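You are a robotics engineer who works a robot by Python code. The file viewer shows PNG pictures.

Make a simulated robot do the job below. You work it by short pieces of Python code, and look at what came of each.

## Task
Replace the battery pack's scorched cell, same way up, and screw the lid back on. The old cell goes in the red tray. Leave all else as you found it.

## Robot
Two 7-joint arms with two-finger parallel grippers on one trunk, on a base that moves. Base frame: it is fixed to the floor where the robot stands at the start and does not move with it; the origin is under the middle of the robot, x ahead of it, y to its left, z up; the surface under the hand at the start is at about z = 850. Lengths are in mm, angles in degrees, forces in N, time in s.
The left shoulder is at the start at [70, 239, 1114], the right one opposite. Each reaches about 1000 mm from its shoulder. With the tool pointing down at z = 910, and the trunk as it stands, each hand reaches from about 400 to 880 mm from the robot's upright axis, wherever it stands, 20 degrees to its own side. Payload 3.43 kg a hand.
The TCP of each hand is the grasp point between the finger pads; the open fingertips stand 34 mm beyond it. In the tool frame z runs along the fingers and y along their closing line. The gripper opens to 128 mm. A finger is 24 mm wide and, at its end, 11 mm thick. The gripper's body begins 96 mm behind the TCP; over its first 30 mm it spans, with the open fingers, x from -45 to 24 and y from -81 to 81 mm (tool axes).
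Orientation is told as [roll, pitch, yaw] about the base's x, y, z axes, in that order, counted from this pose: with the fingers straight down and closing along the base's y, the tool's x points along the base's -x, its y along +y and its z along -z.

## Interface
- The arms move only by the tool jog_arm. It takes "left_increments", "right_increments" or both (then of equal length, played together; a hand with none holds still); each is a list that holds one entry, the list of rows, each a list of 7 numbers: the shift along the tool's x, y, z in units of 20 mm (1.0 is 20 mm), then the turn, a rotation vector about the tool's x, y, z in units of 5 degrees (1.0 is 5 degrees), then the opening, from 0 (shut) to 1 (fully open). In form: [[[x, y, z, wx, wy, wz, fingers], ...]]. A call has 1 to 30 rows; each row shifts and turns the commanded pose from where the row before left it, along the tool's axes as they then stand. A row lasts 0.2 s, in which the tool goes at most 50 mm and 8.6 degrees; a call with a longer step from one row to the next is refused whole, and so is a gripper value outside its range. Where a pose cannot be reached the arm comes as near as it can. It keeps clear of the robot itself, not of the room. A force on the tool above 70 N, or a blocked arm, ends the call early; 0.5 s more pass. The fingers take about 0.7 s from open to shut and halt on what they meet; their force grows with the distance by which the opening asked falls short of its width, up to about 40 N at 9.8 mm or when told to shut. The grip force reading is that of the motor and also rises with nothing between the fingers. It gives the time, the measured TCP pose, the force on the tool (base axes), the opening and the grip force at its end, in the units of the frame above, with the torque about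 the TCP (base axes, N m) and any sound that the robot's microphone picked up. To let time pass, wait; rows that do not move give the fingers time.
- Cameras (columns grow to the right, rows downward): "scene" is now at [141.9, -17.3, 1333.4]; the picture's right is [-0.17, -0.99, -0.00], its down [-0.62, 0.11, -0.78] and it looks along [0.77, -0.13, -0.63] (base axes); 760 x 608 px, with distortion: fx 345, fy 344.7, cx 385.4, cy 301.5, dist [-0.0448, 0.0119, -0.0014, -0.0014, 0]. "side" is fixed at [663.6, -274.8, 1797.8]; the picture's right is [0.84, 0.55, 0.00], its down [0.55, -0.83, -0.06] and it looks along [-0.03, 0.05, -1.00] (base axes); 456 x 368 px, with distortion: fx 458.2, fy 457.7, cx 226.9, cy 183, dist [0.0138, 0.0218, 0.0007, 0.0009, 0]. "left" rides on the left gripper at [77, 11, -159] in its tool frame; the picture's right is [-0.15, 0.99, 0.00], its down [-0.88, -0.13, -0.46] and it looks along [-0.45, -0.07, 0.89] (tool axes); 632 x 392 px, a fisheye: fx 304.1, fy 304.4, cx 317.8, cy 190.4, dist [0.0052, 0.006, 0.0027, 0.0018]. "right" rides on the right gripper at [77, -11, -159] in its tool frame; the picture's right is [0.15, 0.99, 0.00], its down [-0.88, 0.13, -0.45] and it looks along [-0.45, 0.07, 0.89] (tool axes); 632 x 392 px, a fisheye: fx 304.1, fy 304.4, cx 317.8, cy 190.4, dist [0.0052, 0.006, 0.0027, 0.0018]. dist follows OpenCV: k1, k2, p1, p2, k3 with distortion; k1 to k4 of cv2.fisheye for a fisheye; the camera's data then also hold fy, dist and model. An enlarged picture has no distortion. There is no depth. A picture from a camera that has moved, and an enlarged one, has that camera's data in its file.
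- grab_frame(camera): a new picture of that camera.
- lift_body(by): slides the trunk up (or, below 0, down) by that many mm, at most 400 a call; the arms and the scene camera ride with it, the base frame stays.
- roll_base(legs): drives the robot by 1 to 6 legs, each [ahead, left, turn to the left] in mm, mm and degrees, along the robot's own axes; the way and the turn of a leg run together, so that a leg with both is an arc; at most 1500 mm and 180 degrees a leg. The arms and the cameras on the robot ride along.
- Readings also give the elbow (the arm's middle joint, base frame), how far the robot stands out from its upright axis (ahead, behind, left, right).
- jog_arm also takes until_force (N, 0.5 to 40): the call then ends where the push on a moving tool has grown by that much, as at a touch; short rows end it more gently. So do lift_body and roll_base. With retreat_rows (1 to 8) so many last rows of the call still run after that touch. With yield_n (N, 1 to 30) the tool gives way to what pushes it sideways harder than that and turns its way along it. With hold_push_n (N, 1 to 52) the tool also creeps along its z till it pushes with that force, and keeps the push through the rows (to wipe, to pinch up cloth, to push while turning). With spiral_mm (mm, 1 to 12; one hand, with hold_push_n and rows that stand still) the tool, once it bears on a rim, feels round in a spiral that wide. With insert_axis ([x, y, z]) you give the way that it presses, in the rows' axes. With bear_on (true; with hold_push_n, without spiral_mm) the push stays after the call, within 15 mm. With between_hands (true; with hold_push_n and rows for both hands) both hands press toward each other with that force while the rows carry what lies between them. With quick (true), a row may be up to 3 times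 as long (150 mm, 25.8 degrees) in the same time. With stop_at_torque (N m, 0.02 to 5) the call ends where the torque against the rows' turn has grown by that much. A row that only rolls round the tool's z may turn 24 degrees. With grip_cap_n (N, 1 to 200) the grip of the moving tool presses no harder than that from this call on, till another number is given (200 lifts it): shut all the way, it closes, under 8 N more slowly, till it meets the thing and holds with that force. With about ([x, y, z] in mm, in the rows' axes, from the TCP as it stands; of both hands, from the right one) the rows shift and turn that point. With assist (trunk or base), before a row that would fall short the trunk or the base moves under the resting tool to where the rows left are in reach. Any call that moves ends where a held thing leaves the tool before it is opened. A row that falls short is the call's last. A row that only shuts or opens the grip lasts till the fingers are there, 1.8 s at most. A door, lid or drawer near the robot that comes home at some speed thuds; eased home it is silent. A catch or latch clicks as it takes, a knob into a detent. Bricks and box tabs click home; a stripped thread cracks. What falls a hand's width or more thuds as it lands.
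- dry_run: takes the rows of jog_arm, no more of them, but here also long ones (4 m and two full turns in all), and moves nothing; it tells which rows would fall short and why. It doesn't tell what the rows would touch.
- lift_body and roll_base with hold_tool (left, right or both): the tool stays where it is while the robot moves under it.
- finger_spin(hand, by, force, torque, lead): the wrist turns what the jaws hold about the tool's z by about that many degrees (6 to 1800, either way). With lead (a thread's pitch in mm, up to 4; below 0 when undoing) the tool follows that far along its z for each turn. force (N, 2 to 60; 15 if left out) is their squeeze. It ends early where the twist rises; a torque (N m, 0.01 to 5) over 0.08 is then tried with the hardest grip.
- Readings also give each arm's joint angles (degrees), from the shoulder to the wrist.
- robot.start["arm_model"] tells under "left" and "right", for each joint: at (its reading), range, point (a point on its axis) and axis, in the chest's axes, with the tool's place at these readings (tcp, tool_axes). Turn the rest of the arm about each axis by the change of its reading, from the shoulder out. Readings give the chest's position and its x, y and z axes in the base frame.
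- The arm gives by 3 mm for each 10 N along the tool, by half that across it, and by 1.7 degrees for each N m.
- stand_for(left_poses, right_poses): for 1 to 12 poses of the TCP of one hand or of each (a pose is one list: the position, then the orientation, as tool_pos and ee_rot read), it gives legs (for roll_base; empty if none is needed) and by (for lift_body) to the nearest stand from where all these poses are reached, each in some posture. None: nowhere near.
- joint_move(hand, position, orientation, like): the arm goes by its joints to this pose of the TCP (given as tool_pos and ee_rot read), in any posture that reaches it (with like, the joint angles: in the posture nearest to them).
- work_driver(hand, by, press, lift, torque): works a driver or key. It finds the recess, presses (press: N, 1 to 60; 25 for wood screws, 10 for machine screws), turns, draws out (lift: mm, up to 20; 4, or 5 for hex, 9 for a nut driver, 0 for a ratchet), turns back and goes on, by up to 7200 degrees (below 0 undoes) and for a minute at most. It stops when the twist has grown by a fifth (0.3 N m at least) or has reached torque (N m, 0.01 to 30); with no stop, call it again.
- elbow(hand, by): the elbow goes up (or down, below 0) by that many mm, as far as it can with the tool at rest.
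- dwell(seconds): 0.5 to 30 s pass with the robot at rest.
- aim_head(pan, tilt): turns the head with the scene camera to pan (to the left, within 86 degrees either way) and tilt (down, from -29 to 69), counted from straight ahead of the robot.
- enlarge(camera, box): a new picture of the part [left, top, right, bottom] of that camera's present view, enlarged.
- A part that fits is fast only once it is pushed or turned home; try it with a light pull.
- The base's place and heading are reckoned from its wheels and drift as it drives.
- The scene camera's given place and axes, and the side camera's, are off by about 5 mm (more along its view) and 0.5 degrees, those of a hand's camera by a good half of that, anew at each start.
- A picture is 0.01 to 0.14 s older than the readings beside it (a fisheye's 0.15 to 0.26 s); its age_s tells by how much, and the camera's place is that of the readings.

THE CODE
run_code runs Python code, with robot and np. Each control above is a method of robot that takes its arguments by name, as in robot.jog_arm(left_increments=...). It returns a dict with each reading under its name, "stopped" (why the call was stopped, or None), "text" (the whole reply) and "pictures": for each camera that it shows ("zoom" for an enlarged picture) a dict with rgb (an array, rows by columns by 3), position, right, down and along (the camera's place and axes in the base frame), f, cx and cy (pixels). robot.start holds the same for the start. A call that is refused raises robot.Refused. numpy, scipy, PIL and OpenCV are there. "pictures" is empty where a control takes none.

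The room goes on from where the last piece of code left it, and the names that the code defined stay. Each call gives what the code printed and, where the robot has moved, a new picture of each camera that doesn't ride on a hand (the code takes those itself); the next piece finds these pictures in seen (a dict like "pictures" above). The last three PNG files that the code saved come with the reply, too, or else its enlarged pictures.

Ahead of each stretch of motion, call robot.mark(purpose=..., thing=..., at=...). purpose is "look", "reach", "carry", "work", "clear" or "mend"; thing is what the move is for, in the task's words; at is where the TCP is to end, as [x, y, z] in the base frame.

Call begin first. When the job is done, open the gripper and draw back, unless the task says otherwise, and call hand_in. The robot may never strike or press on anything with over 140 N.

Request:
begin()

```text
The code runs in /workdir/runs/start0.
clock: 0.0
left_tool_pos: [521.5, -19.0, 1104.7]
left_ee_rot: [0.0, -0.1, 0.1]
left_ft_force: [-0.5, -0.7, -0.1]
left_moment: [-0.01, 0.0, 0.02]
left_grip_width: 128.1
left_grip_force: 0.1
left_joint angles: [109.3, 13.5, -79.4, 96.0, -69.4, 102.3, -93.3]
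left_elbow: [469.5, 306.6, 1263.1]
right_tool_pos: [417.7, -433.7, 1037.6]
right_ee_rot: [0.2, 0.0, 0.0]
right_ft_force: [-0.4, 0.5, -0.5]
right_moment: [0.01, 0.0, -0.02]
right_grip_width: 128.1
right_grip_force: 0.0
right_joint angles: [-5.4, 125.0, 8.3, 123.8, 120.6, -72.6, 33.3]
right_elbow: [124.1, -586.2, 1359.3]
trunk travel left (down, up): [-594.0, 346.0]
robot x, y, heading: [-4.3, -0.8, -0.0]
stands out: [577.0, 299.0, 373.0, 678.0]
chest position: [3.8, -1.3, 1112.7]
chest axes: [[1.0, 0.0, -0.0033], [0.0, 1.0, 0.0016], [0.0033, -0.0016, 1.0]]
head pan, tilt: [-9.9, 38.6]
at 0 s; pictures: scene, side
```

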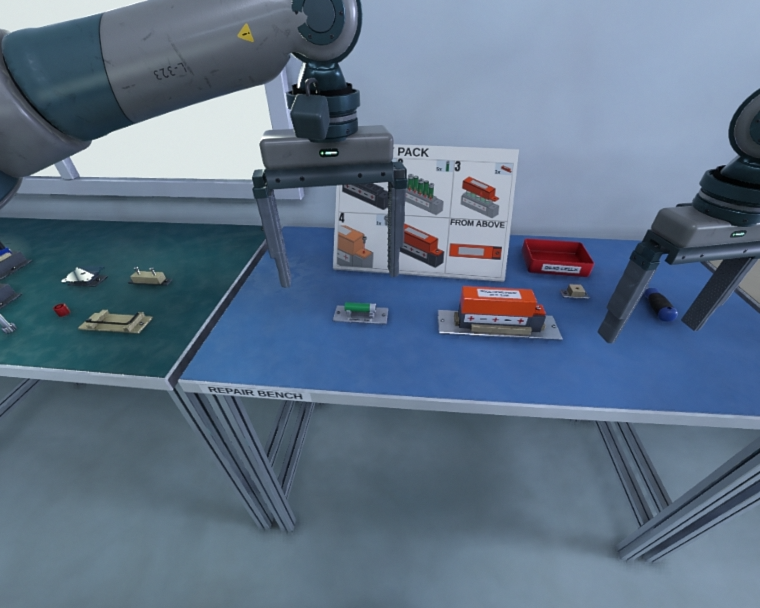

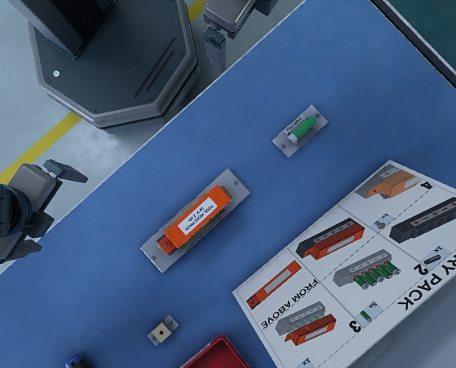

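```python
from PIL import Image
def save(p,name):
    Image.fromarray(np.asarray(p['rgb']).astype(np.uint8)).save(name)
print(robot.start.keys())
print(robot.start['arm_model'])
r=robot.enlarge(camera='scene',box=[325,135,525,290]); print(r['text']); z1=r['pictures']['zoom']; save(z1,'a.png')
r=robot.enlarge(camera='scene',box=[425,260,600,350]); z2=r['pictures']['zoom']; save(z2,'b.png')
r=robot.enlarge(camera='side',box=[130,160,260,280]); z3=r['pictures']['zoom']; save(z3,'c.png')
print({k:v for k,v in z3.items() if k!='rgb'}, z3['rgb'].shape)
```

```text
dict_keys(['stopped', 'text', 'clock', 'left_tool_pos', 'left_ee_rot', 'left_ft_force', 'left_moment', 'left_grip_width', 'left_grip_force', 'left_joint angles', 'left_elbow', 'right_tool_pos', 'right_ee_rot', 'right_ft_force', 'right_moment', 'right_grip_width', 'right_grip_force', 'right_joint angles', 'right_elbow', 'trunk travel left (down, up)', 'robot x, y, heading', 'stands out', 'chest position', 'chest axes', 'head pan, tilt', 'pictures', 'arm_model'])
{'left': {'at': [109.33, 13.48, -79.37, 96.04, -69.39, 102.34, -93.35], 'range': [[-66.0, 170.0], [-23.0, 147.0], [-147.0, 147.0], [2.0, 144.0], [-164.0, 164.0], [-115.0, 115.0], [-172.0, 172.0]], 'point': [[66.3, 165.1, 0.3], [66.3, 241.2, 0.2], [184.1, 271.2, 41.9], [464.0, 310.1, 147.5], [500.4, 209.4, 182.2], [513.4, -13.6, 231.7], [513.8, -13.8, 176.7]], 'axis': [[0.0, -1.0, 0.0016], [-0.3341, 0.0015, 0.9425], [-0.9166, -0.2336, -0.3246], [0.3689, -0.1809, -0.9117], [-0.0569, 0.9746, -0.2164], [0.9982, 0.0597, 0.006], [-0.0061, 0.0024, 1.0]], 'slides': [False, False, False, False, False, False, False], 'tcp': [514.9, -14.2, -4.3], 'tool_axes': [[-1.0, -0.0012, -0.0061], [-0.0012, 1.0, -0.0024], [0.0061, -0.0024, -1.0]]}, 'right': {'at': [-5.45, 124.98, 8.26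, 123.77, 120.61, -72.55, 33.34], 'range': [[-66.0, 170.0], [-23.0, 147.0], [-147.0, 147.0], [2.0, 144.0], [-164.0, 164.0], [-115.0, 115.0], [-172.0, 172.0]], 'point': [[66.3, -161.5, 0.8], [66.3, -237.7, 1.0], [73.0, -342.8, 74.5], [121.3, -585.6, 246.9], [226.8, -549.9, 231.1], [409.7, -430.1, 163.3], [410.0, -430.2, 108.3]], 'axis': [[0.0, -1.0, 0.0016], [-0.9958, 0.0002, 0.0916], [0.0525, -0.8185, 0.5722], [-0.0688, 0.5686, 0.8197], [0.799, 0.5234, -0.2961], [0.5492, -0.8357, 0.0047], [0.0058, -0.0017, -1.0]], 'slides': [False, False, False, False, False, False, False], 'tcp': [411.1, -430.5, -72.7], 'tool_axes': [[-1.0, 0.0005, -0.0058], [0.0005, 1.0, -0.0017], [0.0058, -0.0017, -1.0]]}}
3.74 times; it has an f, cx and cy of its own
{'position': array([ 663.6, -274.8, 1797.8]), 'right': array([0.8351, 0.5502, 0.    ]), 'down': array([ 0.5492, -0.8336, -0.0598]), 'along': array([-0.0329,  0.05  , -0.9982]), 'f': 1422.8, 'cx': 326.9, 'cy': 71.3, 'age_s': 0.093} (373, 456, 3)
at 0 s; pictures: a.png, b.png, c.png
```

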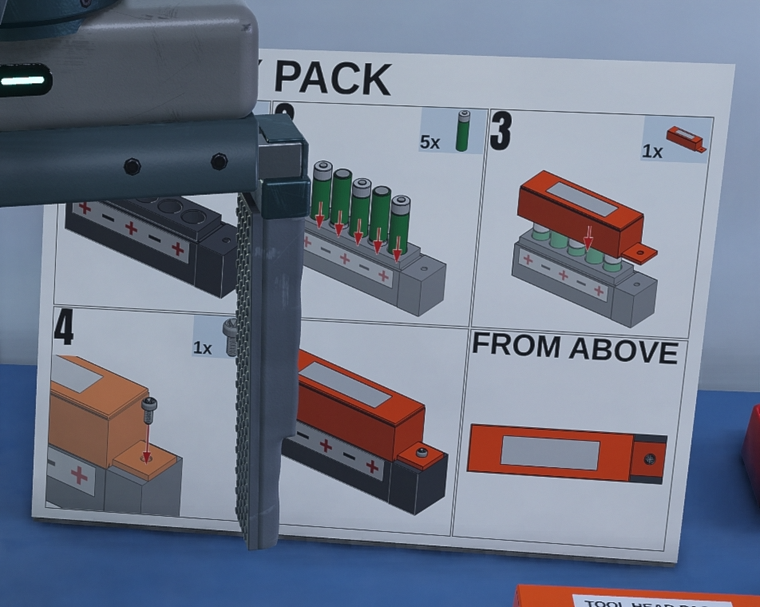

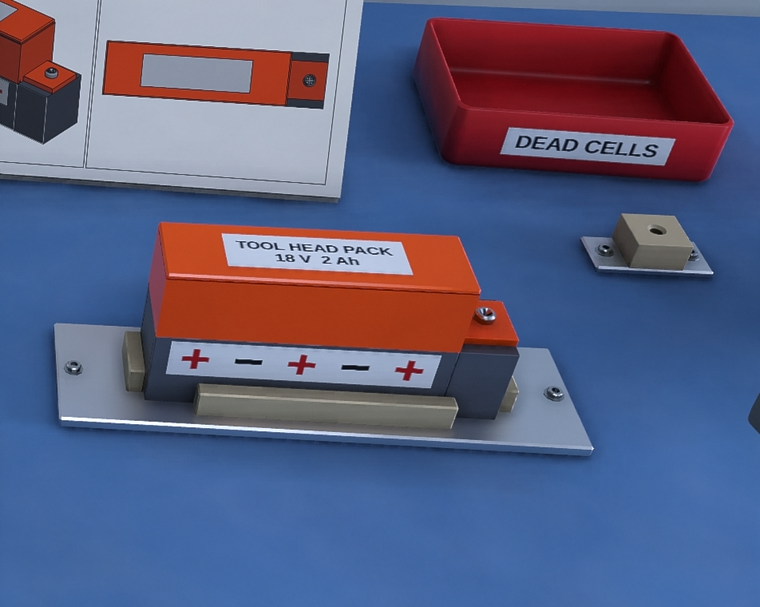

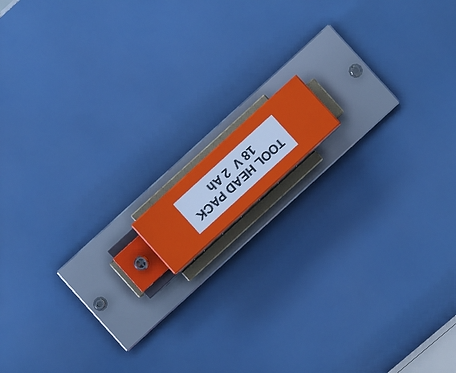

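```python
r=robot.enlarge(camera='scene',box=[620,260,720,340]); z4=r['pictures']['zoom']; save(z4,'a.png')
r=robot.enlarge(camera='scene',box=[320,280,405,345]); z5=r['pictures']['zoom']; save(z5,'b.png')
r=robot.enlarge(camera='side',box=[262,95,340,165]); z6=r['pictures']['zoom']; save(z6,'c.png')
```

```text
at 0 s; pictures: a.png, b.png, c.png
```

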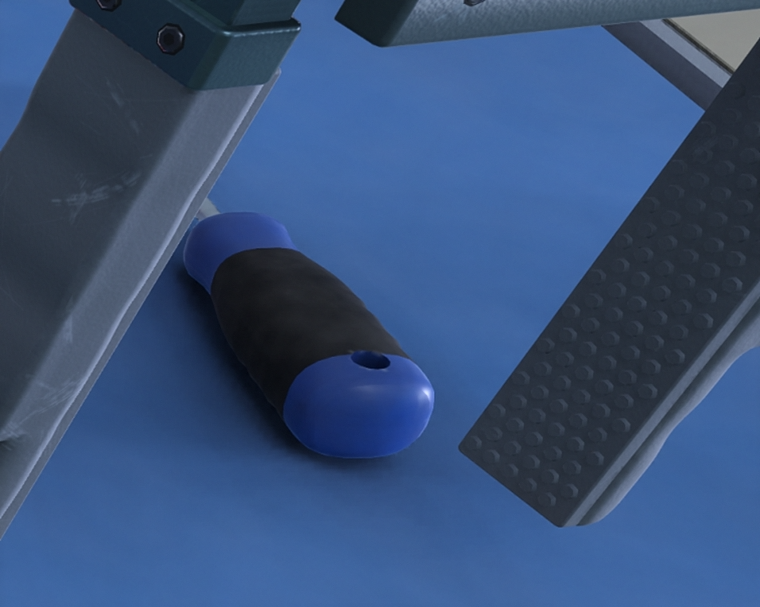

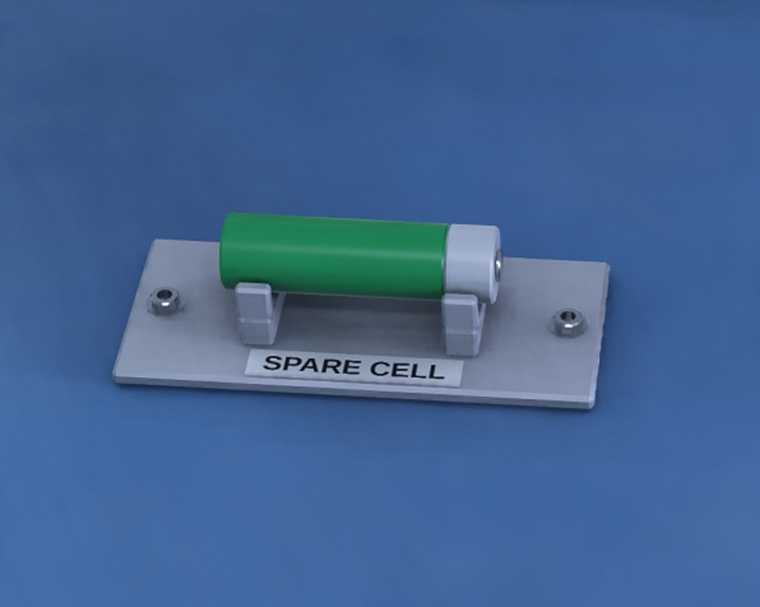

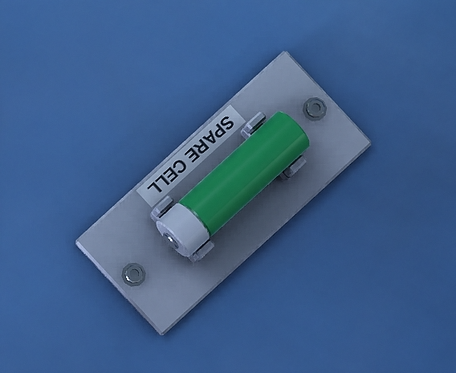

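```python
pl0=robot.grab_frame(camera='left')['pictures']['left']; save(pl0,'a.png')
pr0=robot.grab_frame(camera='right')['pictures']['right']; save(pr0,'b.png')
r=robot.enlarge(camera='side',box=[50,290,200,368]); z7=r['pictures']['zoom']; save(z7,'c.png')
print({k:v for k,v in pl0.items() if k!='rgb'})
print({k:v for k,v in pr0.items() if k!='rgb'})
print({k:v for k,v in robot.start['pictures']['scene'].items() if k!='rgb'})
```

```text
{'position': array([ 445. ,   -7.8, 1263.8]), 'right': array([0.1459, 0.9893, 0.0014]), 'down': array([ 0.8808, -0.1305,  0.455 ]), 'along': array([ 0.4503, -0.0651, -0.8905]), 'f': 304.1, 'cx': 317.8, 'cy': 190.4, 'fy': 304.4, 'dist': array([0.0052, 0.006 , 0.0027, 0.0018]), 'model': 'fisheye', 'age_s': 0.237}
{'position': array([ 341.6, -444.7, 1194.4]), 'right': array([-0.1462,  0.9893,  0.001 ]), 'down': array([0.8813, 0.1298, 0.4545]), 'along': array([ 0.4495,  0.0673, -0.8907]), 'f': 304.1, 'cx': 317.8, 'cy': 190.4, 'fy': 304.4, 'dist': array([0.0052, 0.006 , 0.0027, 0.0018]), 'model': 'fisheye', 'age_s': 0.195}
{'position': array([ 141.9,  -17.3, 1333.4]), 'right': array([-0.1714, -0.9852, -0.001 ]), 'down': array([-0.6168,  0.1081, -0.7796]), 'along': array([ 0.7682, -0.133 , -0.6262]), 'f': 345.0, 'cx': 385.4, 'cy': 301.5, 'fy': 344.7, 'dist': array([-0.0448,  0.0119, -0.0014, -0.0014,  0.    ]), 'model': 'radial', 'age_s': 0.092}
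at 0 s; pictures: a.png, b.png, c.png
```

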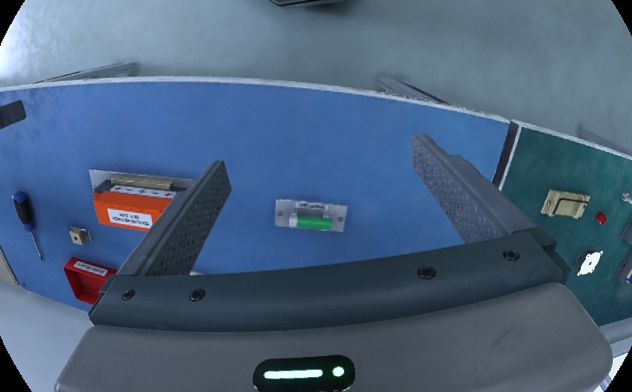

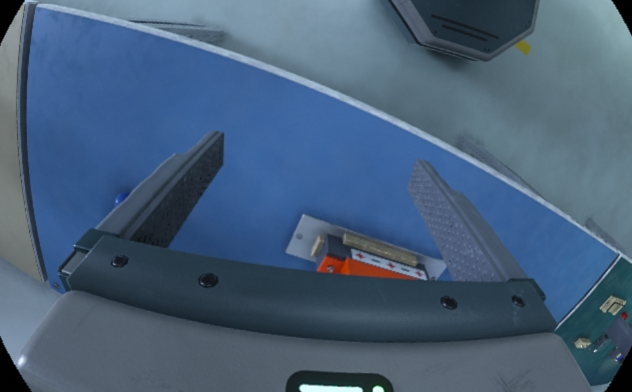

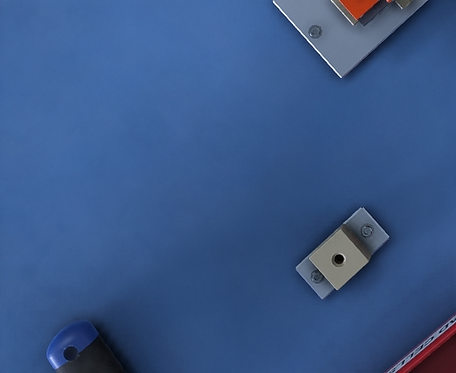

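```python
import cv2
from scipy.spatial.transform import Rotation as Rot
def Kof(p): return np.array([[p['f'],0,p['cx']],[0,p.get('fy',p['f']),p['cy']],[0,0,1.]])
def Rc(p): return np.array([p['right'],p['down'],p['along']]).T
def ray(p,u,v):
    pts=np.array([[[u,v]]],float)
    m=p.get('model')
    if m=='fisheye': x=cv2.fisheye.undistortPoints(pts,Kof(p),np.array(p['dist'],float))[0,0]
    elif m=='radial': x=cv2.undistortPoints(pts,Kof(p),np.array(p['dist'],float))[0,0]
    else: x=np.array([(u-p['cx'])/p['f'],(v-p['cy'])/p.get('fy',p['f'])])
    d=Rc(p)@np.array([x[0],x[1],1]); return np.array(p['position'],float),d/np.linalg.norm(d)
def atz(p,u,v,z):
    o,d=ray(p,u,v); return o+d*(z-o[2])/d[2]
def tri(*obs):
    A=np.zeros((3,3));b=np.zeros(3);rs=[]
    for p,u,v in obs:
        o,d=ray(p,u,v);M=np.eye(3)-np.outer(d,d);A+=M;b+=M@o;rs.append((o,M))
    X=np.linalg.solve(A,b)
    return X.round(1),[round(float(np.linalg.norm(M@(X-o))),1) for o,M in rs]
def proj(p,X):
    X=np.atleast_2d(np.array(X,float)); c=(X-np.array(p['position']))@Rc(p)
    m=p.get('model')
    if m=='fisheye': return cv2.fisheye.projectPoints(c[None],np.zeros(3),np.zeros(3),Kof(p),np.array(p['dist'],float))[0][0]
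    if m=='radial': return cv2.projectPoints(c,np.zeros(3),np.zeros(3),Kof(p),np.array(p['dist'],float))[0][:,0]
    return np.stack([p['f']*c[:,0]/c[:,2]+p['cx'],p['f']*c[:,1]/c[:,2]+p['cy']],1)
def zoom(cam,box,name=None):
    p=robot.enlarge(camera=cam,box=[int(x) for x in box])['pictures']['zoom']
    if name: save(p,name)
    return p
np.set_printoptions(suppress=True,precision=2)
z8=zoom('left',[0,180,100,270],'a.png')
z9=zoom('side',[150,230,190,262],'b.png')
z10=zoom('left',[60,160,200,260],'c.png')
print('screw',tri((z2,486,314),(z3,141,264)))
print('plate bolt L',tri((z2,73,367),(z3,356,71)))
print('plate bolt R',tri((z2,554,392),(z3,100,303)))
print('plate corner nearL',tri((z2,59,419),(z3,329,25)))
print('plate corner nearR',tri((z2,593,449),(z3,56,271)))
print('lid top nearL',tri((z2,166,277),(z3,296,74)))
print('lid top farL',tri((z2,160,222),(z3,340,122)))
print('lid top nearR',tri((z2,480,292),(z3,131,226)))
print('lid top farR',tri((z2,460,237),(z3,175,274)))
print('rest hole',tri((z2,656,230),(z7,338,260)))
print('spare bolts',tri((z5,165,295),(z6,315,107)),tri((z5,568,317),(z6,133,274)))
print('spare nub',tri((z5,500,264),(z6,170,240)))
print('drv hole',tri((z4,370,358),(z7,71,353)))
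```

```text
screw (array([ 601.1, -398.2,  902.1]), [4.1, 4.1])
plate bolt L (array([ 647. , -220.4,  856.7]), [3.8, 3.8])
plate bolt R (array([ 589.6, -440.2,  857.1]), [4.2, 4.2])
plate corner nearL (array([ 615.2, -204.2,  854.3]), [3.5, 3.5])
plate corner nearR (array([ 553.6, -439. ,  854.7]), [4.0, 4.0])
lid top nearL (array([ 618.5, -246.5,  931.2]), [3.7, 3.7])
lid top farL (array([ 656.8, -256.7,  932.6]), [4.3, 4.3])
lid top nearR (array([ 585.4, -378.4,  930.4]), [3.7, 3.7])
lid top farR (array([ 623.4, -388.4,  931.3]), [4.5, 4.5])
rest hole (array([ 685.9, -553.2,  868.3]), [4.2, 4.2])
spare bolts (array([710.6, -10.6, 857.9]), [3.7, 3.7]) (array([ 686.8, -104.1,  857.2]), [3.5, 3.5])
spare nub (array([691.1, -88.5, 872.4]), [3.8, 3.8])
drv hole (array([ 574.2, -693.1,  880.4]), [4.6, 4.6])
at 0 s; pictures: a.png, b.png, c.png
```

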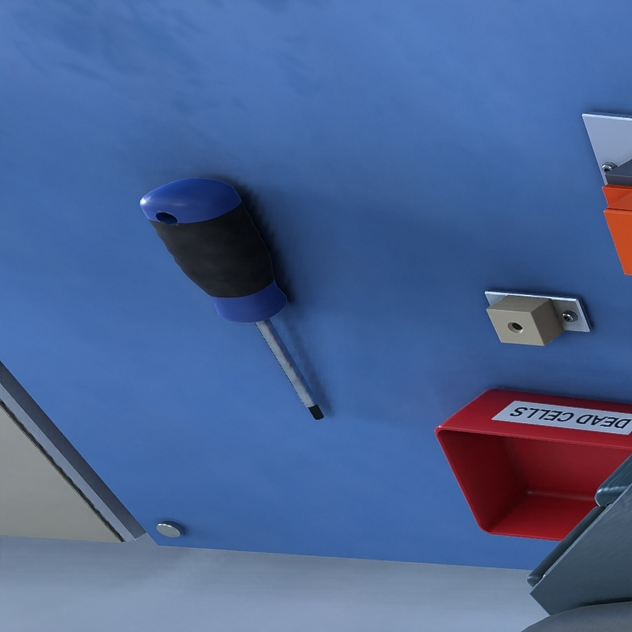

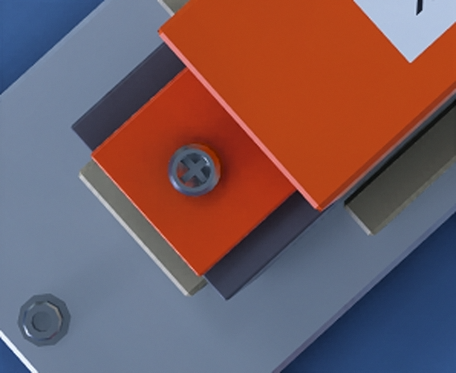

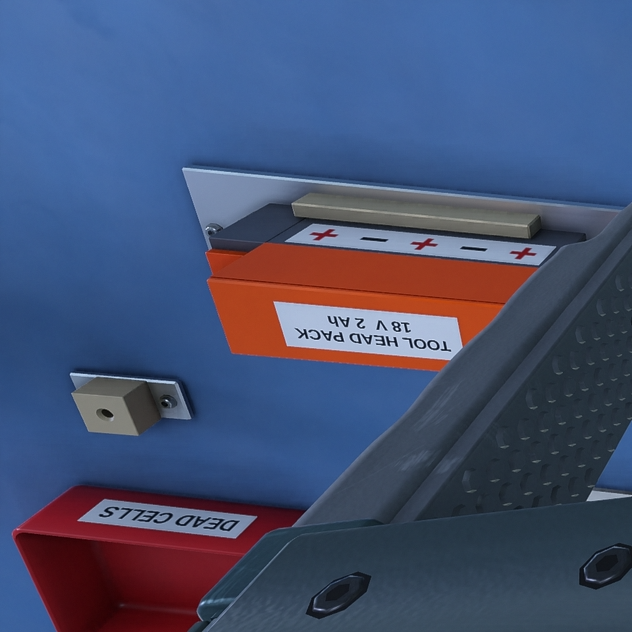

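```python
S0=robot.start['pictures']['scene']; D0=robot.start['pictures']['side']
ZT=849
print('edge side',atz(D0,305,0,ZT),atz(D0,0,272,ZT))
print('edge scene',atz(S0,180,380,ZT),atz(S0,755,417,ZT))
print('legs',atz(S0,290,530,0),atz(S0,262,528,0),atz(S0,620,552,0),atz(S0,650,560,0))
print('tray rim',[tri((z2,*a),(z8,*b)) for a,b in [((733,123),(438,428)),((675,32),(485,533))]], atz(z2,458,104,880),atz(z2,428,19,880))
print('sheet bottom',atz(S0,333,270,ZT),atz(S0,505,281,ZT),atz(D0,233,292,ZT),atz(D0,389,160,ZT))
print('drv hole',tri((z4,370,358),(z7,71,353),(z8,166,217)),tri((z7,71,353),(z8,166,217)),tri((z4,370,358),(z8,166,217)))
print('rest hole',tri((z2,656,230),(z7,338,260),(z8,515,327)),tri((z7,338,260),(z8,515,327)),tri((z2,656,230),(z8,515,327)))
for z in (860,864,868): print(z,'tip',atz(z8,319,418,z),'shaft root',atz(z8,262,320,z),atz(z4,208,212,z))
z11=zoom('left',[4,184,52,240],'a.png')
z12=zoom('side',[52,335,110,368],'b.png')
z13=zoom('right',[100,175,150,220],'c.png')
```

```text
edge side [556.37 188.49 849.  ] [ 345.58 -634.1   849.  ]
edge scene [579.61 275.44 849.  ] [ 334.51 -661.85  849.  ]
legs [601.49 234.51   0.  ] [623.22 329.91   0.  ] [ 338.55 -838.17    0.  ] [ 299.81 -920.14    0.  ]
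tray rim [(array([ 746., -638.,  886.]), [2.1, 2.1]), (array([ 850.7, -674. ,  884.5]), [1.1, 1.1])] [ 803.58 -504.54  880.  ] [ 902.5  -537.15  880.  ]
sheet bottom [884.6  -11.35 849.  ] [ 764.22 -420.92  849.  ] [ 765.54 -406.9   849.  ] [886.77  -2.21 849.  ]
drv hole (array([ 572.4, -693. ,  880.2]), [3.7, 5.8, 3.3]) (array([ 573.2, -691.7,  878.9]), [4.3, 4.3]) (array([ 569.4, -693. ,  881.9]), [1.9, 1.9])
rest hole (array([ 684.7, -553.3,  868.2]), [3.4, 5.1, 2.2]) (array([ 685.3, -551.6,  867.9]), [3.5, 3.5]) (array([ 683.4, -556. ,  867.9]), [1.3, 1.3])
860 tip [ 742.88 -756.42  860.  ] shaft root [ 656.64 -729.91  860.  ] [ 666.22 -738.24  860.  ]
864 tip [ 739.93 -749.    864.  ] shaft root [ 654.55 -722.76  864.  ] [ 661.79 -732.15  864.  ]
868 tip [ 736.98 -741.58  868.  ] shaft root [ 652.45 -715.6   868.  ] [ 657.36 -726.06  868.  ]
at 0 s; pictures: a.png, b.png, c.png
```

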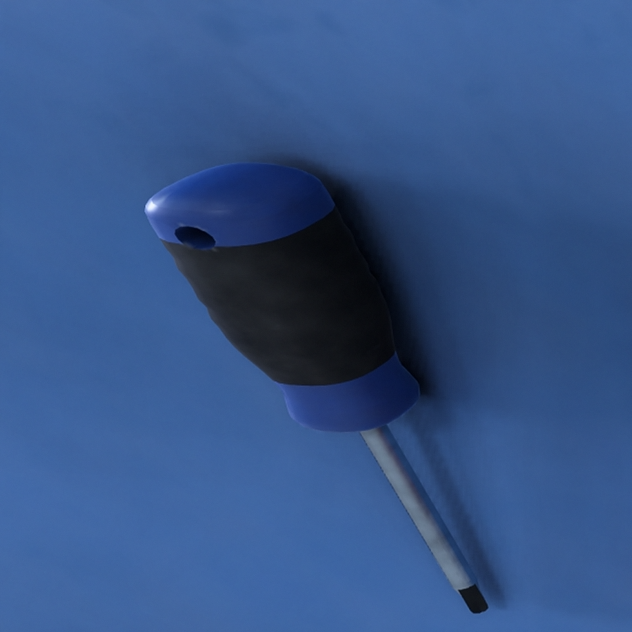

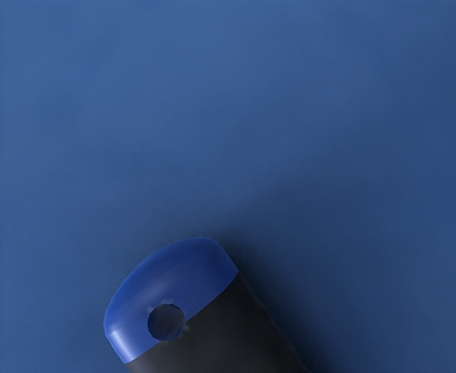

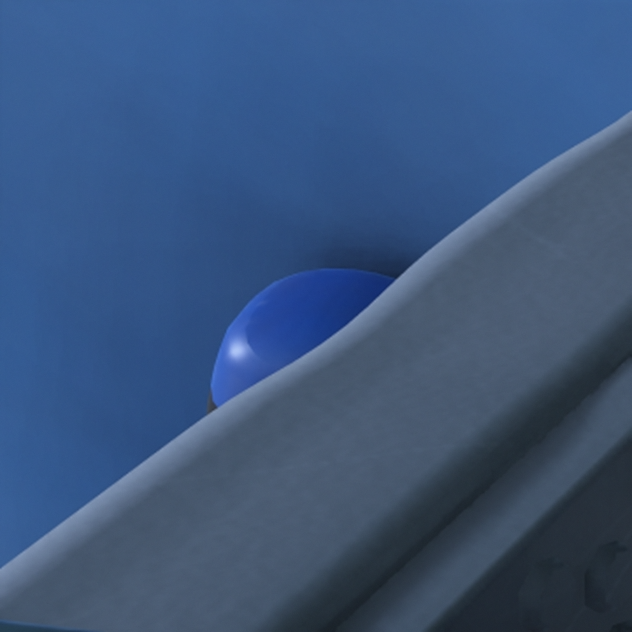

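```python
from scipy.optimize import least_squares
AM=robot.start['arm_model']
R0=np.diag([-1.,1,-1])
def Rof(rpy): return Rot.from_euler('xyz',rpy,degrees=True).as_matrix()@R0
def rpyof(R): return Rot.from_matrix(R@R0.T).as_euler('xyz',degrees=True)
def Rax(ax,deg): 
    ax=np.array(ax,float); return Rot.from_rotvec(ax/np.linalg.norm(ax)*np.radians(deg)).as_matrix()
def fk(h,q):
    m=AM[h]; R=np.eye(3); t=np.zeros(3); pts=[]
    for i in range(7):
        p=np.array(m['point'][i]); Ri=Rax(m['axis'][i],q[i]-m['at'][i])
        pts.append(R@p+t)
        t=R@(p-Ri@p)+t; R=R@Ri
    return R@np.array(m['tcp'])+t, R@np.array(m['tool_axes']).T, np.array(pts)
def ik(h,P,R,q0,chest,yaw,w=0.02):
    C=Rax([0,0,1],yaw); Pc=C.T@(np.array(P)-chest); Rcx=C.T@R
    rg=np.array(AM[h]['range']); q0=np.clip(q0,rg[:,0]+3.1,rg[:,1]-3.1)
    def f(q):
        p,r,_=fk(h,q)
        return np.r_[p-Pc,Rot.from_matrix(r@Rcx.T).as_rotvec()*300,w*(q-q0)]
    s=least_squares(f,q0,bounds=(rg[:,0]+3,rg[:,1]-3),max_nfev=60)
    return s.x,np.linalg.norm(s.fun[:6]),(C@fk(h,s.x)[2][3])+chest
TH=-14.3
ev=np.array([np.cos(np.radians(TH)),np.sin(np.radians(TH)),0]); eu=np.array([-ev[1],ev[0],0]); ez=np.array([0,0,1.])
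def W(v,u,z): return v*ev+u*eu+z*ez
def VU(P): return np.array([P@ev,P@eu,P[2]])
Rd=lambda yaw: Rof([0,0,yaw])
for n,P in dict(screw=[601,-398,902],spare=[699,-57,872],rest=[685,-553,868],drv=[635,-712,867],tray=[825,-590,885],edge=[345,-634,849],leg1=[601,234,0],leg2=[338,-838,0],sheet=[765,-410,849],sheet2=[885,-5,849]).items(): print(n,VU(np.array(P,float)))
Rp=[[635,-712,885,0,0,-17],[685,-553,900,0,0,TH],[800,-570,910,0,0,TH],[601,-398,935,0,0,TH+90],[620,-317,940,0,0,TH+90],
    [*W(691,90,885),*rpyof(Rax(ev,45)@Rd(TH+90))],[*W(691,150,885),*rpyof(Rax(ev,-45)@Rd(TH+90))]]
Lp=[[601,-398,1060,0,0,TH],[601,-398,1110,0,0,TH]]
r=robot.stand_for(left_poses=Lp,right_poses=[[float(x) for x in p] for p in Rp]); print(r)
r=robot.stand_for(left_poses=Lp,right_poses=[[float(x) for x in p] for p in Rp[:-1]]); print(r)
```

```text
screw [ 680.68 -237.22  902.  ]
spare [691.42 117.42 872.  ]
rest [ 800.37 -366.67  868.  ]
drv [ 791.19 -533.09  867.  ]
tray [ 945.17 -367.95  885.  ]
edge [ 490.91 -529.14  849.  ]
leg1 [524.58 375.2    0.  ]
leg2 [ 534.51 -728.55    0.  ]
sheet [ 842.57 -208.34  849.  ]
sheet2 [858.81 213.75 849.  ]
{'stopped': None, 'text': 'legs: [[225.0, 0.0, 0.0], [0.0, 0.0, -15.0]]\nby: 100.0', 'legs': [[225.0, 0.0, 0.0], [0.0, 0.0, -15.0]], 'by': 100.0, 'pictures': {}}
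{'stopped': None, 'text': 'legs: [[225.0, -225.0, 0.0]]\nby: 0.0', 'legs': [[225.0, -225.0, 0.0]], 'by': 0.0, 'pictures': {}}
at 0 s; pictures: scene, side
```

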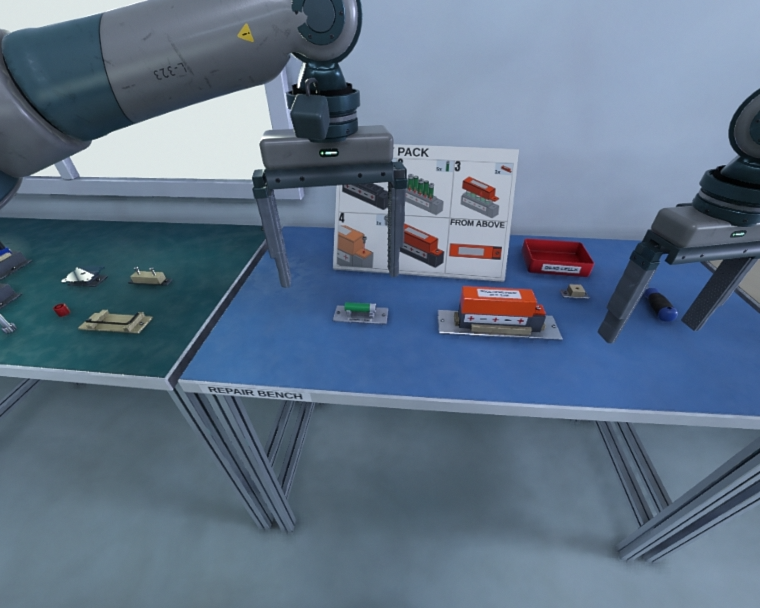

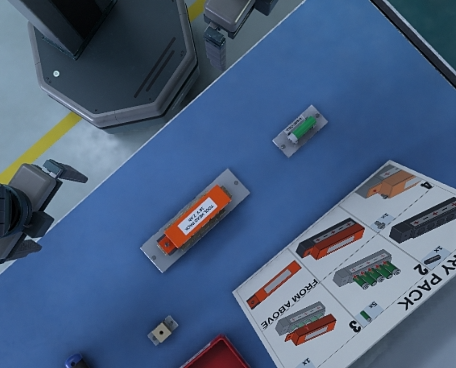

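```python
qR0=np.array(AM['right']['at']); qL0=np.array(AM['left']['at'])
RP=Rd(TH+90)
def test(bv,bu,dz):
    ch=W(bv+8,bu,1112+dz)
    H=W(bv+480,bu-60,1080)
    Rg=Rax(ev,45)@Rd(TH-90)
    Rl=Rax(ev,-45)@Rd(TH)
    seq=[('drv',W(805,-534,888),Rd(TH-3)),('hand',H,Rg),('screw',W(681,-237,934),RP),('rest',W(800,-367,905),RP),('tray',W(925,-368,925),RP),
         ('sp+',W(691,75,890),Rax(ev,35)@RP),('in+',W(681,-130,940),Rax(ev,-55)@RP),('sp-',W(691,160,890),Rax(ev,-35)@RP),('in-',W(681,-180,940),Rax(ev,55)@RP)]
    q=qR0
    print('stand',bv,bu,dz)
    for n,P,R in seq:
        q,e,el=ik('right',P,R,q,ch,TH); print('  R',n,round(e,1),q.round(0),VU(el).round(0))
    q=qL0
    for n,P,R in [('hand',H-Rl[:,2]*60,Rl),('screw',W(681,-237,1060),Rd(TH)),('park',W(600,330,1150),Rd(TH))]:
        q,e,el=ik('left',P,R,q,ch,TH); print('  L',n,round(e,1),q.round(0),VU(el).round(0))
print(VU((Rax(ev,45)@RP)[:,2]))
test(170,-130,60)
test(170,-130,0)
```

```text
[-0.    0.71 -0.71]
stand 170 -130 60
  R drv 0.0 [-58. 142.  23.  91. 123. -49.  28.] [ 553. -621. 1332.]
  R hand 0.0 [-43. 142.  41. 126. 161. -23. 117.] [ 503. -612. 1414.]
  R screw 54.9 [-63. 144.  57. 124. 100. -59. -10.] [ 575. -597. 1323.]
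  R rest 25.5 [-63. 144.  44. 102. 108. -56. -38.] [ 575. -601. 1317.]
  R tray 90.0 [-63. 144.  46.  89. 113. -55. -50.] [ 575. -600. 1318.]
  R sp+ 248.5 [-63. 144.  54. 129.  95. -16.  -2.] [ 575. -598. 1322.]
  R in+ 301.9 [-63. 144.  67. 130.  96. -91.  -5.] [ 574. -595. 1328.]
  R sp- 473.3 [-63. 144.  67. 131.  97. -57.  -1.] [ 574. -595. 1329.]
  R in- 34.2 [-63. 141.  41. 124. 161. -10. -78.] [ 565. -618. 1311.]
  L hand 0.0 [ 86.  35. -64. 123. -79.  66. -91.] [ 614.  330. 1161.]
  L screw 0.0 [101.   3. -84.  94. -78.  95. -87.] [ 665.   99. 1258.]
  L park 0.0 [ 126.   76.  -96.  116.  -69.  112. -137.] [ 355.  519. 1249.]
stand 170 -130 0
  R drv 0.0 [-52. 142.  23.  91. 126. -55.  26.] [ 532. -623. 1303.]
  R hand 0.0 [-38. 141.  45. 123. 161. -31. 123.] [ 477. -620. 1371.]
  R screw 38.4 [-63. 144.  66. 122. 105. -69. -11.] [ 574. -595. 1268.]
  R rest 4.8 [-63. 144.  52.  99. 110. -67. -39.] [ 575. -598. 1261.]
  R tray 74.1 [-63. 144.  53.  86. 114. -64. -51.] [ 575. -598. 1261.]
  R sp+ 224.0 [-63. 144.  60. 128. 100. -20.  -4.] [ 575. -596. 1265.]
  R in+ 290.3 [-63. 144.  73. 128. 100. -98.  -6.] [ 573. -594. 1272.]
  R sp- 460.7 [-63. 144.  73. 129. 100. -61.  -2.] [ 573. -594. 1271.]
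  R in- 5.1 [-63. 138.  47. 122. 161. -17. -76.] [ 551. -638. 1246.]
  L hand 0.0 [ 92.  33. -61. 119. -73.  70. -90.] [ 618.  321. 1139.]
  L screw 0.0 [106.   2. -81.  91. -74.  99. -89.] [ 655.   95. 1236.]
  L park 0.0 [ 147.   71. -114.  110.  -63.  112. -140.] [ 348.  506. 1246.]
at 0 s; pictures: none, as the robot has not moved
```

```python
def ikm(h,P,R,q0,chest,yaw):
    C=Rax([0,0,1],yaw); Pc=C.T@(np.array(P)-chest); Rcx=C.T@R
    rg=np.array(AM[h]['range']); q0=np.clip(q0,rg[:,0]+3.1,rg[:,1]-3.1); mid=rg.mean(1); hw=(rg[:,1]-rg[:,0])/2
    def f(q):
        p,r,_=fk(h,q)
        return np.r_[p-Pc,Rot.from_matrix(r@Rcx.T).as_rotvec()*300,2*((q-mid)/hw)**3]
    s=least_squares(f,q0,bounds=(rg[:,0]+3,rg[:,1]-3),max_nfev=80)
    return s.x,np.linalg.norm(s.fun[:6]),(C@fk(h,s.x)[2][3])+chest
def test(bv,bu,dz,q):
    ch=W(bv+8,bu,1112+dz)
    H=W(bv+480,bu-60,1030)
    Rg=Rax(ev,45)@Rd(TH-90)
    seq=[('drv',W(805,-534,888),Rd(TH-3)),('hand',H,Rg),('mid',W(681,-400,1000),Rd(TH)),('screw',W(681,-237,934),RP),('rest',W(800,-367,905),RP),('tray',W(925,-368,925),RP),('lid',W(681,-150,950),RP),
         ('sp+',W(691,75,890),Rax(ev,35)@RP),('in+',W(681,-130,940),Rax(ev,-55)@RP),('sp-',W(691,160,890),Rax(ev,-35)@RP),('in-',W(681,-180,940),Rax(ev,55)@RP)]
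    print('stand',bv,bu,dz)
    for n,P,R in seq:
        q,e,el=ikm('right',P,R,q,ch,TH); print('  R',n,round(e,1),q.round(0),VU(el).round(0))
test(190,-100,60,np.array([70,40,-50,90,100,-70,30.]))
test(190,-100,60,np.array([70,40,-50,90,-80,70,-150.]))
test(190,-100,60,np.array([70,40,-50,90,-80,70,160.]))
```

```text
stand 190 -100 60
  R drv 0.0 [ 87.  60. -93.  93.  88. -84.  36.] [ 508. -691. 1158.]
  R hand 0.0 [ 99.  50. -97. 127. 108. -43. 160.] [ 560. -646. 1216.]
  R mid 0.0 [ 106.   59. -100.  124.   99.  -89.   64.] [ 504. -688. 1237.]
  R screw 0.0 [  98.   36. -101.  123.   92.  -81.   -4.] [ 625. -567. 1221.]
  R rest 0.0 [ 92.  46. -98. 102.  90. -83. -34.] [ 584. -624. 1180.]
  R tray 0.0 [ 92.  34. -96.  71.  93. -86. -52.] [ 639. -547. 1184.]
  R lid 0.0 [ 101.   24. -101.  118.   96.  -80.    2.] [ 662. -483. 1243.]
  R sp+ 0.0 [ 73.  12. -84. 106.  73. -62.   2.] [ 672. -397. 1052.]
  R in+ 0.0 [ 106.  -13. -124.   91.  111. -108.    3.] [ 664. -214. 1268.]
  R sp- 98.9 [  82.  -20.  -92.   71.   82. -112.    0.] [ 652. -161. 1121.]
  R in- 0.0 [ 50.  50. -54. 123.  98. -57. -32.] [ 502. -649.  997.]
stand 190 -100 60
  R drv 0.0 [  89.   60.  -96.   93.  -91.   83. -144.] [ 508. -691. 1166.]
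  R hand 0.0 [ 80.  49. -73. 127. -79.  57. -15.] [ 565. -641. 1131.]
  R mid 0.0 [ 106.   59. -100.  124.  -81.   89. -116.] [ 504. -688. 1238.]
  R screw 44.5 [ 124.   23. -135.  131.  -90.   49. -169.] [ 613. -480. 1379.]
  R rest 117.0 [ 120.   32. -144.  123. -107.   49. -169.] [ 603. -545. 1337.]
  R tray 168.8 [ 117.   28. -144.  109. -109.   44. -169.] [ 621. -519. 1330.]
  R lid 26.6 [  93.   24.  -91.  121.  -90.   89. -169.] [ 669. -480. 1193.]
  R sp+ 0.2 [ 100.    7. -117.  106.  -93.   28. -169.] [ 688. -361. 1237.]
  R in+ 24.7 [ 102.  -10. -119.   95.  -72.  112. -169.] [ 675. -234. 1247.]
  R sp- 107.4 [  83.  -20.  -93.   75.  -95.  112. -169.] [ 653. -161. 1125.]
  R in- 6.5 [ 115.   42. -144.  123. -161.  -14. -122.] [ 577. -607. 1291.]
stand 190 -100 60
  R drv 118.6 [ 109.   46. -144.   65.  -43.   67.  169.] [ 569. -631. 1250.]
  R hand 0.0 [ 99.  50. -97. 127. 108. -43. 160.] [ 560. -646. 1216.]
  R mid 0.0 [ 106.   59. -100.  124.   99.  -89.   64.] [ 504. -688. 1237.]
  R screw 0.0 [  98.   36. -101.  123.   92.  -81.   -4.] [ 625. -567. 1221.]
  R rest 0.0 [ 92.  46. -98. 102.  90. -83. -34.] [ 584. -624. 1180.]
  R tray 0.0 [ 92.  34. -96.  71.  93. -86. -52.] [ 639. -547. 1184.]
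  R lid 0.0 [ 101.   24. -101.  118.   96.  -80.    2.] [ 662. -483. 1243.]
  R sp+ 0.0 [ 73.  12. -84. 106.  73. -62.   2.] [ 672. -397. 1052.]
  R in+ 0.0 [ 106.  -13. -124.   91.  111. -108.    3.] [ 664. -214. 1268.]
  R sp- 98.9 [  82.  -20.  -92.   71.   82. -112.    0.] [ 652. -161. 1121.]
  R in- 0.0 [ 50.  50. -54. 123.  98. -57. -32.] [ 502. -649.  997.]
at 0 s; pictures: none, as the robot has not moved
```

```python
def testA(bv,bu,dz):
    ch=W(bv+8,bu,1112+dz)
    H=W(bv+480,bu,1030)
    Rg=Rax(ev,-45)@RP; Rr=Rax(ev,45)@Rd(TH)
    seq=[('drv',W(805,-534,888),Rd(TH-3)),('hand',H,Rg),('screw',W(681,-237,934),RP),('rest',W(800,-367,905),RP),('tray',W(925,-368,925),RP),('lid',W(681,-150,950),RP),
         ('sp+',W(691,75,890),Rax(ev,35)@RP),('in+',W(681,-130,940),Rax(ev,-55)@RP),('sp-',W(691,160,890),Rax(ev,-60)@RP),('in-',W(681,-180,940),Rax(ev,30)@RP)]
    print('stand',bv,bu,dz); q=qL0
    for n,P,R in seq:
        q,e,el=ikm('left',P,R,q,ch,TH); print('  L',n,round(e,1),q.round(0),VU(el).round(0))
    for q in (qR0,np.array([70,40,-50,90,100,-70,30.])):
      for n,P,R in [('hand',H-Rr[:,2]*60,Rr),('screw',W(681,-237,1060),Rd(TH)),('park',W(600,-620,1150),Rd(TH))]:
        q,e,el=ikm('right',P,R,q,ch,TH); print('  R',n,round(e,1),q.round(0),VU(el).round(0))
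testA(190,-350,60)
testA(170,-400,100)
```

```text
stand 190 -350 60
  L drv 0.0 [  90.  -11.  -99.   62.  -86.   82. -110.] [ 678. -223. 1166.]
  L hand 0.0 [ 82.  40. -75. 126. -85.  56.  -6.] [ 610.  143. 1131.]
  L screw 0.0 [ 100.   32. -103.  122.  -87.   79.   -2.] [ 639.   93. 1231.]
  L rest 0.0 [  95.   12. -102.   89.  -85.   79.  -14.] [ 689.  -54. 1203.]
  L tray 0.0 [  93.    2. -100.   55.  -82.   84.  -38.] [ 693. -124. 1192.]
  L lid 0.0 [ 101.   45. -102.  125.  -86.   82.  -11.] [ 585.  171. 1229.]
  L sp+ 0.0 [ 102.   52. -122.  121. -108.  100.  -21.] [ 545.  214. 1217.]
  L in+ 0.0 [ 53.  69. -61. 117. -59.  55. -59.] [ 421.  279. 1076.]
  L sp- 0.0 [  53.   77.  -69.   72.  -33.   86. -107.] [ 373.  301. 1105.]
  L in- 0.0 [ 111.   18. -120.  118.  -81.   91.    2.] [ 659.   -1. 1305.]
  R hand 0.0 [-57. 137.  59. 126. 130. -29.  57.] [ 551. -858. 1343.]
  R screw 196.8 [-63. 144.  79. 126. 109. -60.  87.] [ 592. -813. 1335.]
  R park 0.0 [-28. 129.  51. 129. 127. -81.  62.] [ 418. -903. 1422.]
  R hand 0.0 [ 81.  45. -67. 126. 103. -62.  80.] [ 585. -871. 1139.]
  R screw 0.0 [111.   2. -95.  97. 110. -83.  93.] [ 666. -574. 1325.]
  R park 0.0 [127.  57. -97. 129. 122. -97.  72.] [ 473. -928. 1330.]
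stand 170 -400 100
  L drv 0.0 [  86.   -5.  -99.   66.  -90.   80. -112.] [ 667. -231. 1180.]
  L hand 0.0 [ 76.  40. -76. 126. -90.  56.  -7.] [ 584.   93. 1138.]
  L screw 0.0 [  94.   39. -102.  120.  -92.   80.   -9.] [ 598.   85. 1230.]
  L rest 0.0 [  90.   17. -102.   88.  -89.   78.  -19.] [ 664.  -65. 1210.]
  L tray 0.0 [ 89.   6. -99.  53. -85.  82. -43.] [ 674. -146. 1203.]
  L lid 0.0 [  95.   51. -101.  122.  -91.   83.  -20.] [ 539.  154. 1230.]
  L sp+ 0.0 [  94.   57. -117.  114. -116.   98.  -29.] [ 500.  186. 1215.]
  L in+ 0.0 [ 50.  69. -61. 108. -54.  59. -72.] [ 390.  232. 1109.]
  L sp- 0.0 [  58.   69.  -78.   52.  -33.   95. -117.] [ 403.  231. 1123.]
  L in- 0.0 [ 105.   25. -122.  117.  -89.   92.   -2.] [ 634.   -3. 1303.]
  R hand 0.0 [-59. 138.  55. 127. 126. -24.  57.] [ 544. -903. 1370.]
  R screw 245.0 [-63. 144.  74. 127. 105. -53.  87.] [ 573. -864. 1372.]
  R park 0.0 [-38. 135.  56. 129. 122. -75.  69.] [ 458. -919. 1458.]
  R hand 0.0 [ 77.  46. -68. 127.  98. -61.  79.] [ 559. -923. 1152.]
  R screw 0.0 [105.  -4. -96.  88. 106. -84.  91.] [ 654. -573. 1324.]
  R park 0.0 [122.  50. -97. 129. 117. -90.  78.] [ 503. -943. 1369.]
at 0 s; pictures: none, as the robot has not moved
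```

```python
testA(190,-360,0)
zoom('right',[0,0,260,200],'a.png'); zoom('scene',[560,150,760,608],'b.png'); zoom('left',[0,0,260,200],'c.png');
```

```text
stand 190 -360 0
  L drv 0.0 [  96.  -10.  -99.   65.  -80.   84. -109.] [ 679. -221. 1154.]
  L hand 0.0 [ 90.  40. -75. 125. -78.  58.  -5.] [ 614.  131. 1119.]
  L screw 0.0 [ 107.   34. -102.  122.  -79.   81.   -4.] [ 623.   93. 1218.]
  L rest 0.0 [ 101.   13. -103.   90.  -78.   80.  -15.] [ 682.  -54. 1191.]
  L tray 0.0 [  99.    3. -101.   56.  -76.   86.  -39.] [ 689. -126. 1174.]
  L lid 0.0 [ 109.   46. -102.  124.  -78.   85.  -14.] [ 569.  168. 1211.]
  L sp+ 0.0 [ 112.   54. -124.  123. -102.  102.  -24.] [ 525.  212. 1196.]
  L in+ 0.0 [ 62.  71. -62. 118. -54.  59. -56.] [ 420.  276. 1047.]
  L sp- 0.0 [  62.   79.  -72.   74.  -33.   90. -102.] [ 366.  297. 1070.]
  L in- 0.0 [ 118.   20. -120.  118.  -75.   92.   -3.] [ 635.    2. 1294.]
  R hand 0.0 [-53. 136.  64. 124. 135. -36.  58.] [ 535. -874. 1300.]
  R screw 202.2 [-63. 144.  86. 124. 113. -65.  87.] [ 591. -823. 1278.]
  R park 0.0 [-25. 132.  56. 122. 133. -87.  60.] [ 410. -900. 1381.]
  R hand 0.0 [ 88.  44. -65. 124. 109. -66.  81.] [ 592. -875. 1117.]
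  R screw 0.0 [116.   1. -93.  92. 116. -87.  90.] [ 649. -574. 1302.]
  R park 0.0 [ 133.   53.  -96.  122.  128. -101.   71.] [ 471. -922. 1305.]
at 0 s; pictures: a.png, b.png, c.png
```

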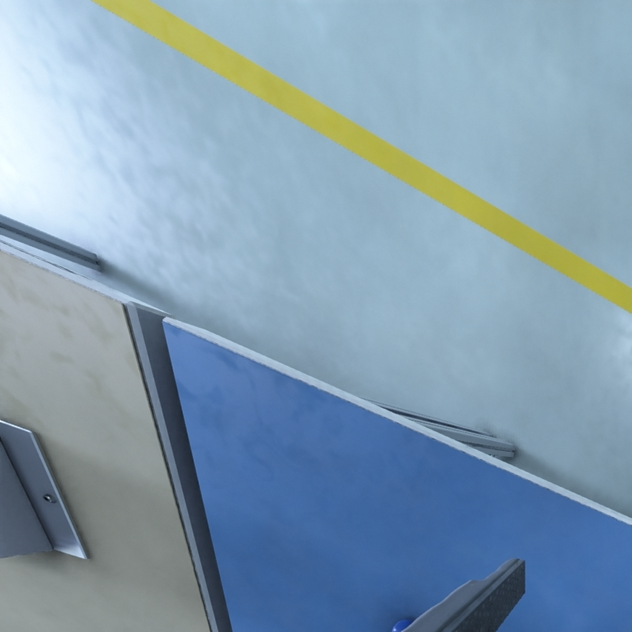

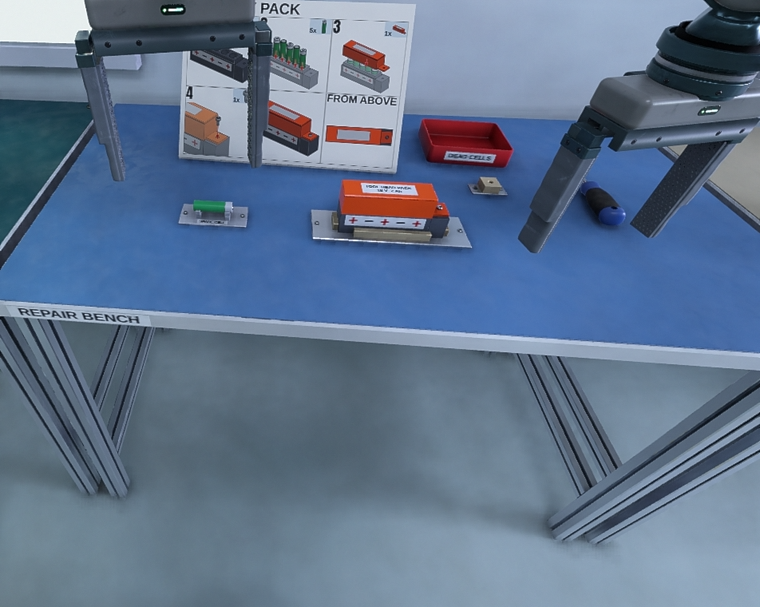

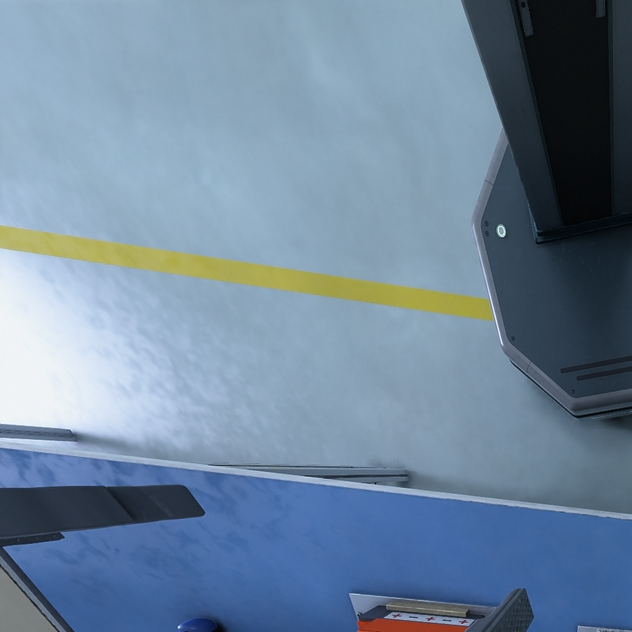

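```python
za=zoom('right',[0,0,260,200])
print('thing',VU(atz(za,33,432,ZT)),VU(atz(za,88,557,ZT)),'corner',VU(atz(za,165,320,ZT)))
zc=zoom('left',[0,0,260,200])
print(tri((zc,501,231),(D0,56,73)))
for z in (150,250): print([atz(D0,*p,z) for p in [(105,130),(165,110),(197,65)]])
zoom('right',[0,100,100,300],'a.png');
```

```text
thing [ 637.01 -905.11  849.  ] [ 775.17 -903.04  849.  ] corner [ 485.65 -759.42  849.  ]
(array([ -86. , -203.5,  251. ]), [1.9, 1.9])
[array([ 134.04, -274.48,  150.  ]), array([274.72, -93.77, 150.  ]), array([279.74, 109.  , 150.  ])]
[array([ 166.18, -274.5 ,  250.  ]), array([ 298.32, -104.75,  250.  ]), array([303.03,  85.7 , 250.  ])]
at 0 s; pictures: a.png
```

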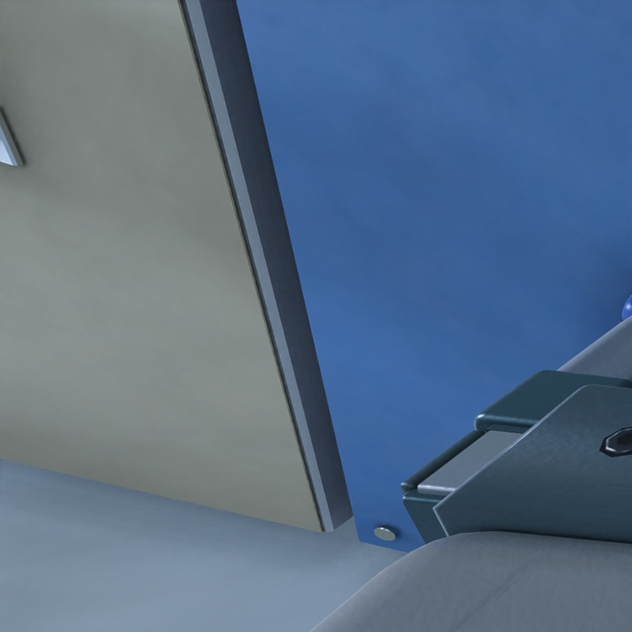

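```python
ST=dict(robot.start)
def upd(r,show=True):
    for k,v in r.items():
        if k not in('pictures',): ST[k]=v
    if show: print(r['text'])
    return r
tgt=W(180,-345,0); d=tgt-np.array([-4.3,-0.8,0])
al=Rax([0,0,1],-TH/2)@d/np.sinc(np.radians(TH/2)/np.pi)
print(al)
robot.mark(purpose='reach',thing='screwdriver',at=[float(x) for x in W(706,-363,1105)])
r=upd(robot.roll_base(legs=[[float(al[0]),float(al[1]),TH]]))
pl1=robot.grab_frame(camera='left')['pictures']['left']; save(pl1,'a.png')
pr1=robot.grab_frame(camera='right')['pictures']['right']; save(pr1,'b.png')
```

```text
[ 140.19 -364.34    0.  ]
clock: 3.2
left_tool_pos: [593.9, -541.4, 1105.5]
left_ee_rot: [0.2, 0.1, -14.6]
left_ft_force: [0.0, 0.0, 0.3]
left_moment: [-0.02, 0.0, 0.0]
left_grip_width: 128.1
left_grip_force: 0.2
left_joint angles: [109.3, 13.5, -79.4, 96.0, -69.4, 102.4, -93.4]
left_elbow: [626.3, -212.6, 1261.1]
right_tool_pos: [388.5, -918.3, 1037.0]
right_ee_rot: [0.1, 0.2, -14.6]
right_ft_force: [1.1, 0.5, 0.2]
right_moment: [-0.03, -0.04, 0.0]
right_grip_width: 128.1
right_grip_force: 0.1
right_joint angles: [-5.5, 125.0, 8.3, 123.7, 120.7, -72.6, 33.3]
right_elbow: [66.7, -993.1, 1360.0]
trunk travel left (down, up): [-594.0, 346.0]
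robot x, y, heading: [93.0, -395.1, -14.6]
stands out: [577.0, 299.0, 373.0, 678.0]
chest position: [95.9, -395.6, 1113.4]
chest axes: [[0.9678, -0.2517, -0.0032], [0.2517, 0.9678, 0.0012], [0.0028, -0.002, 1.0]]
head pan, tilt: [-9.9, 38.6]
at 3 s; pictures: scene, side, a.png, b.png
```

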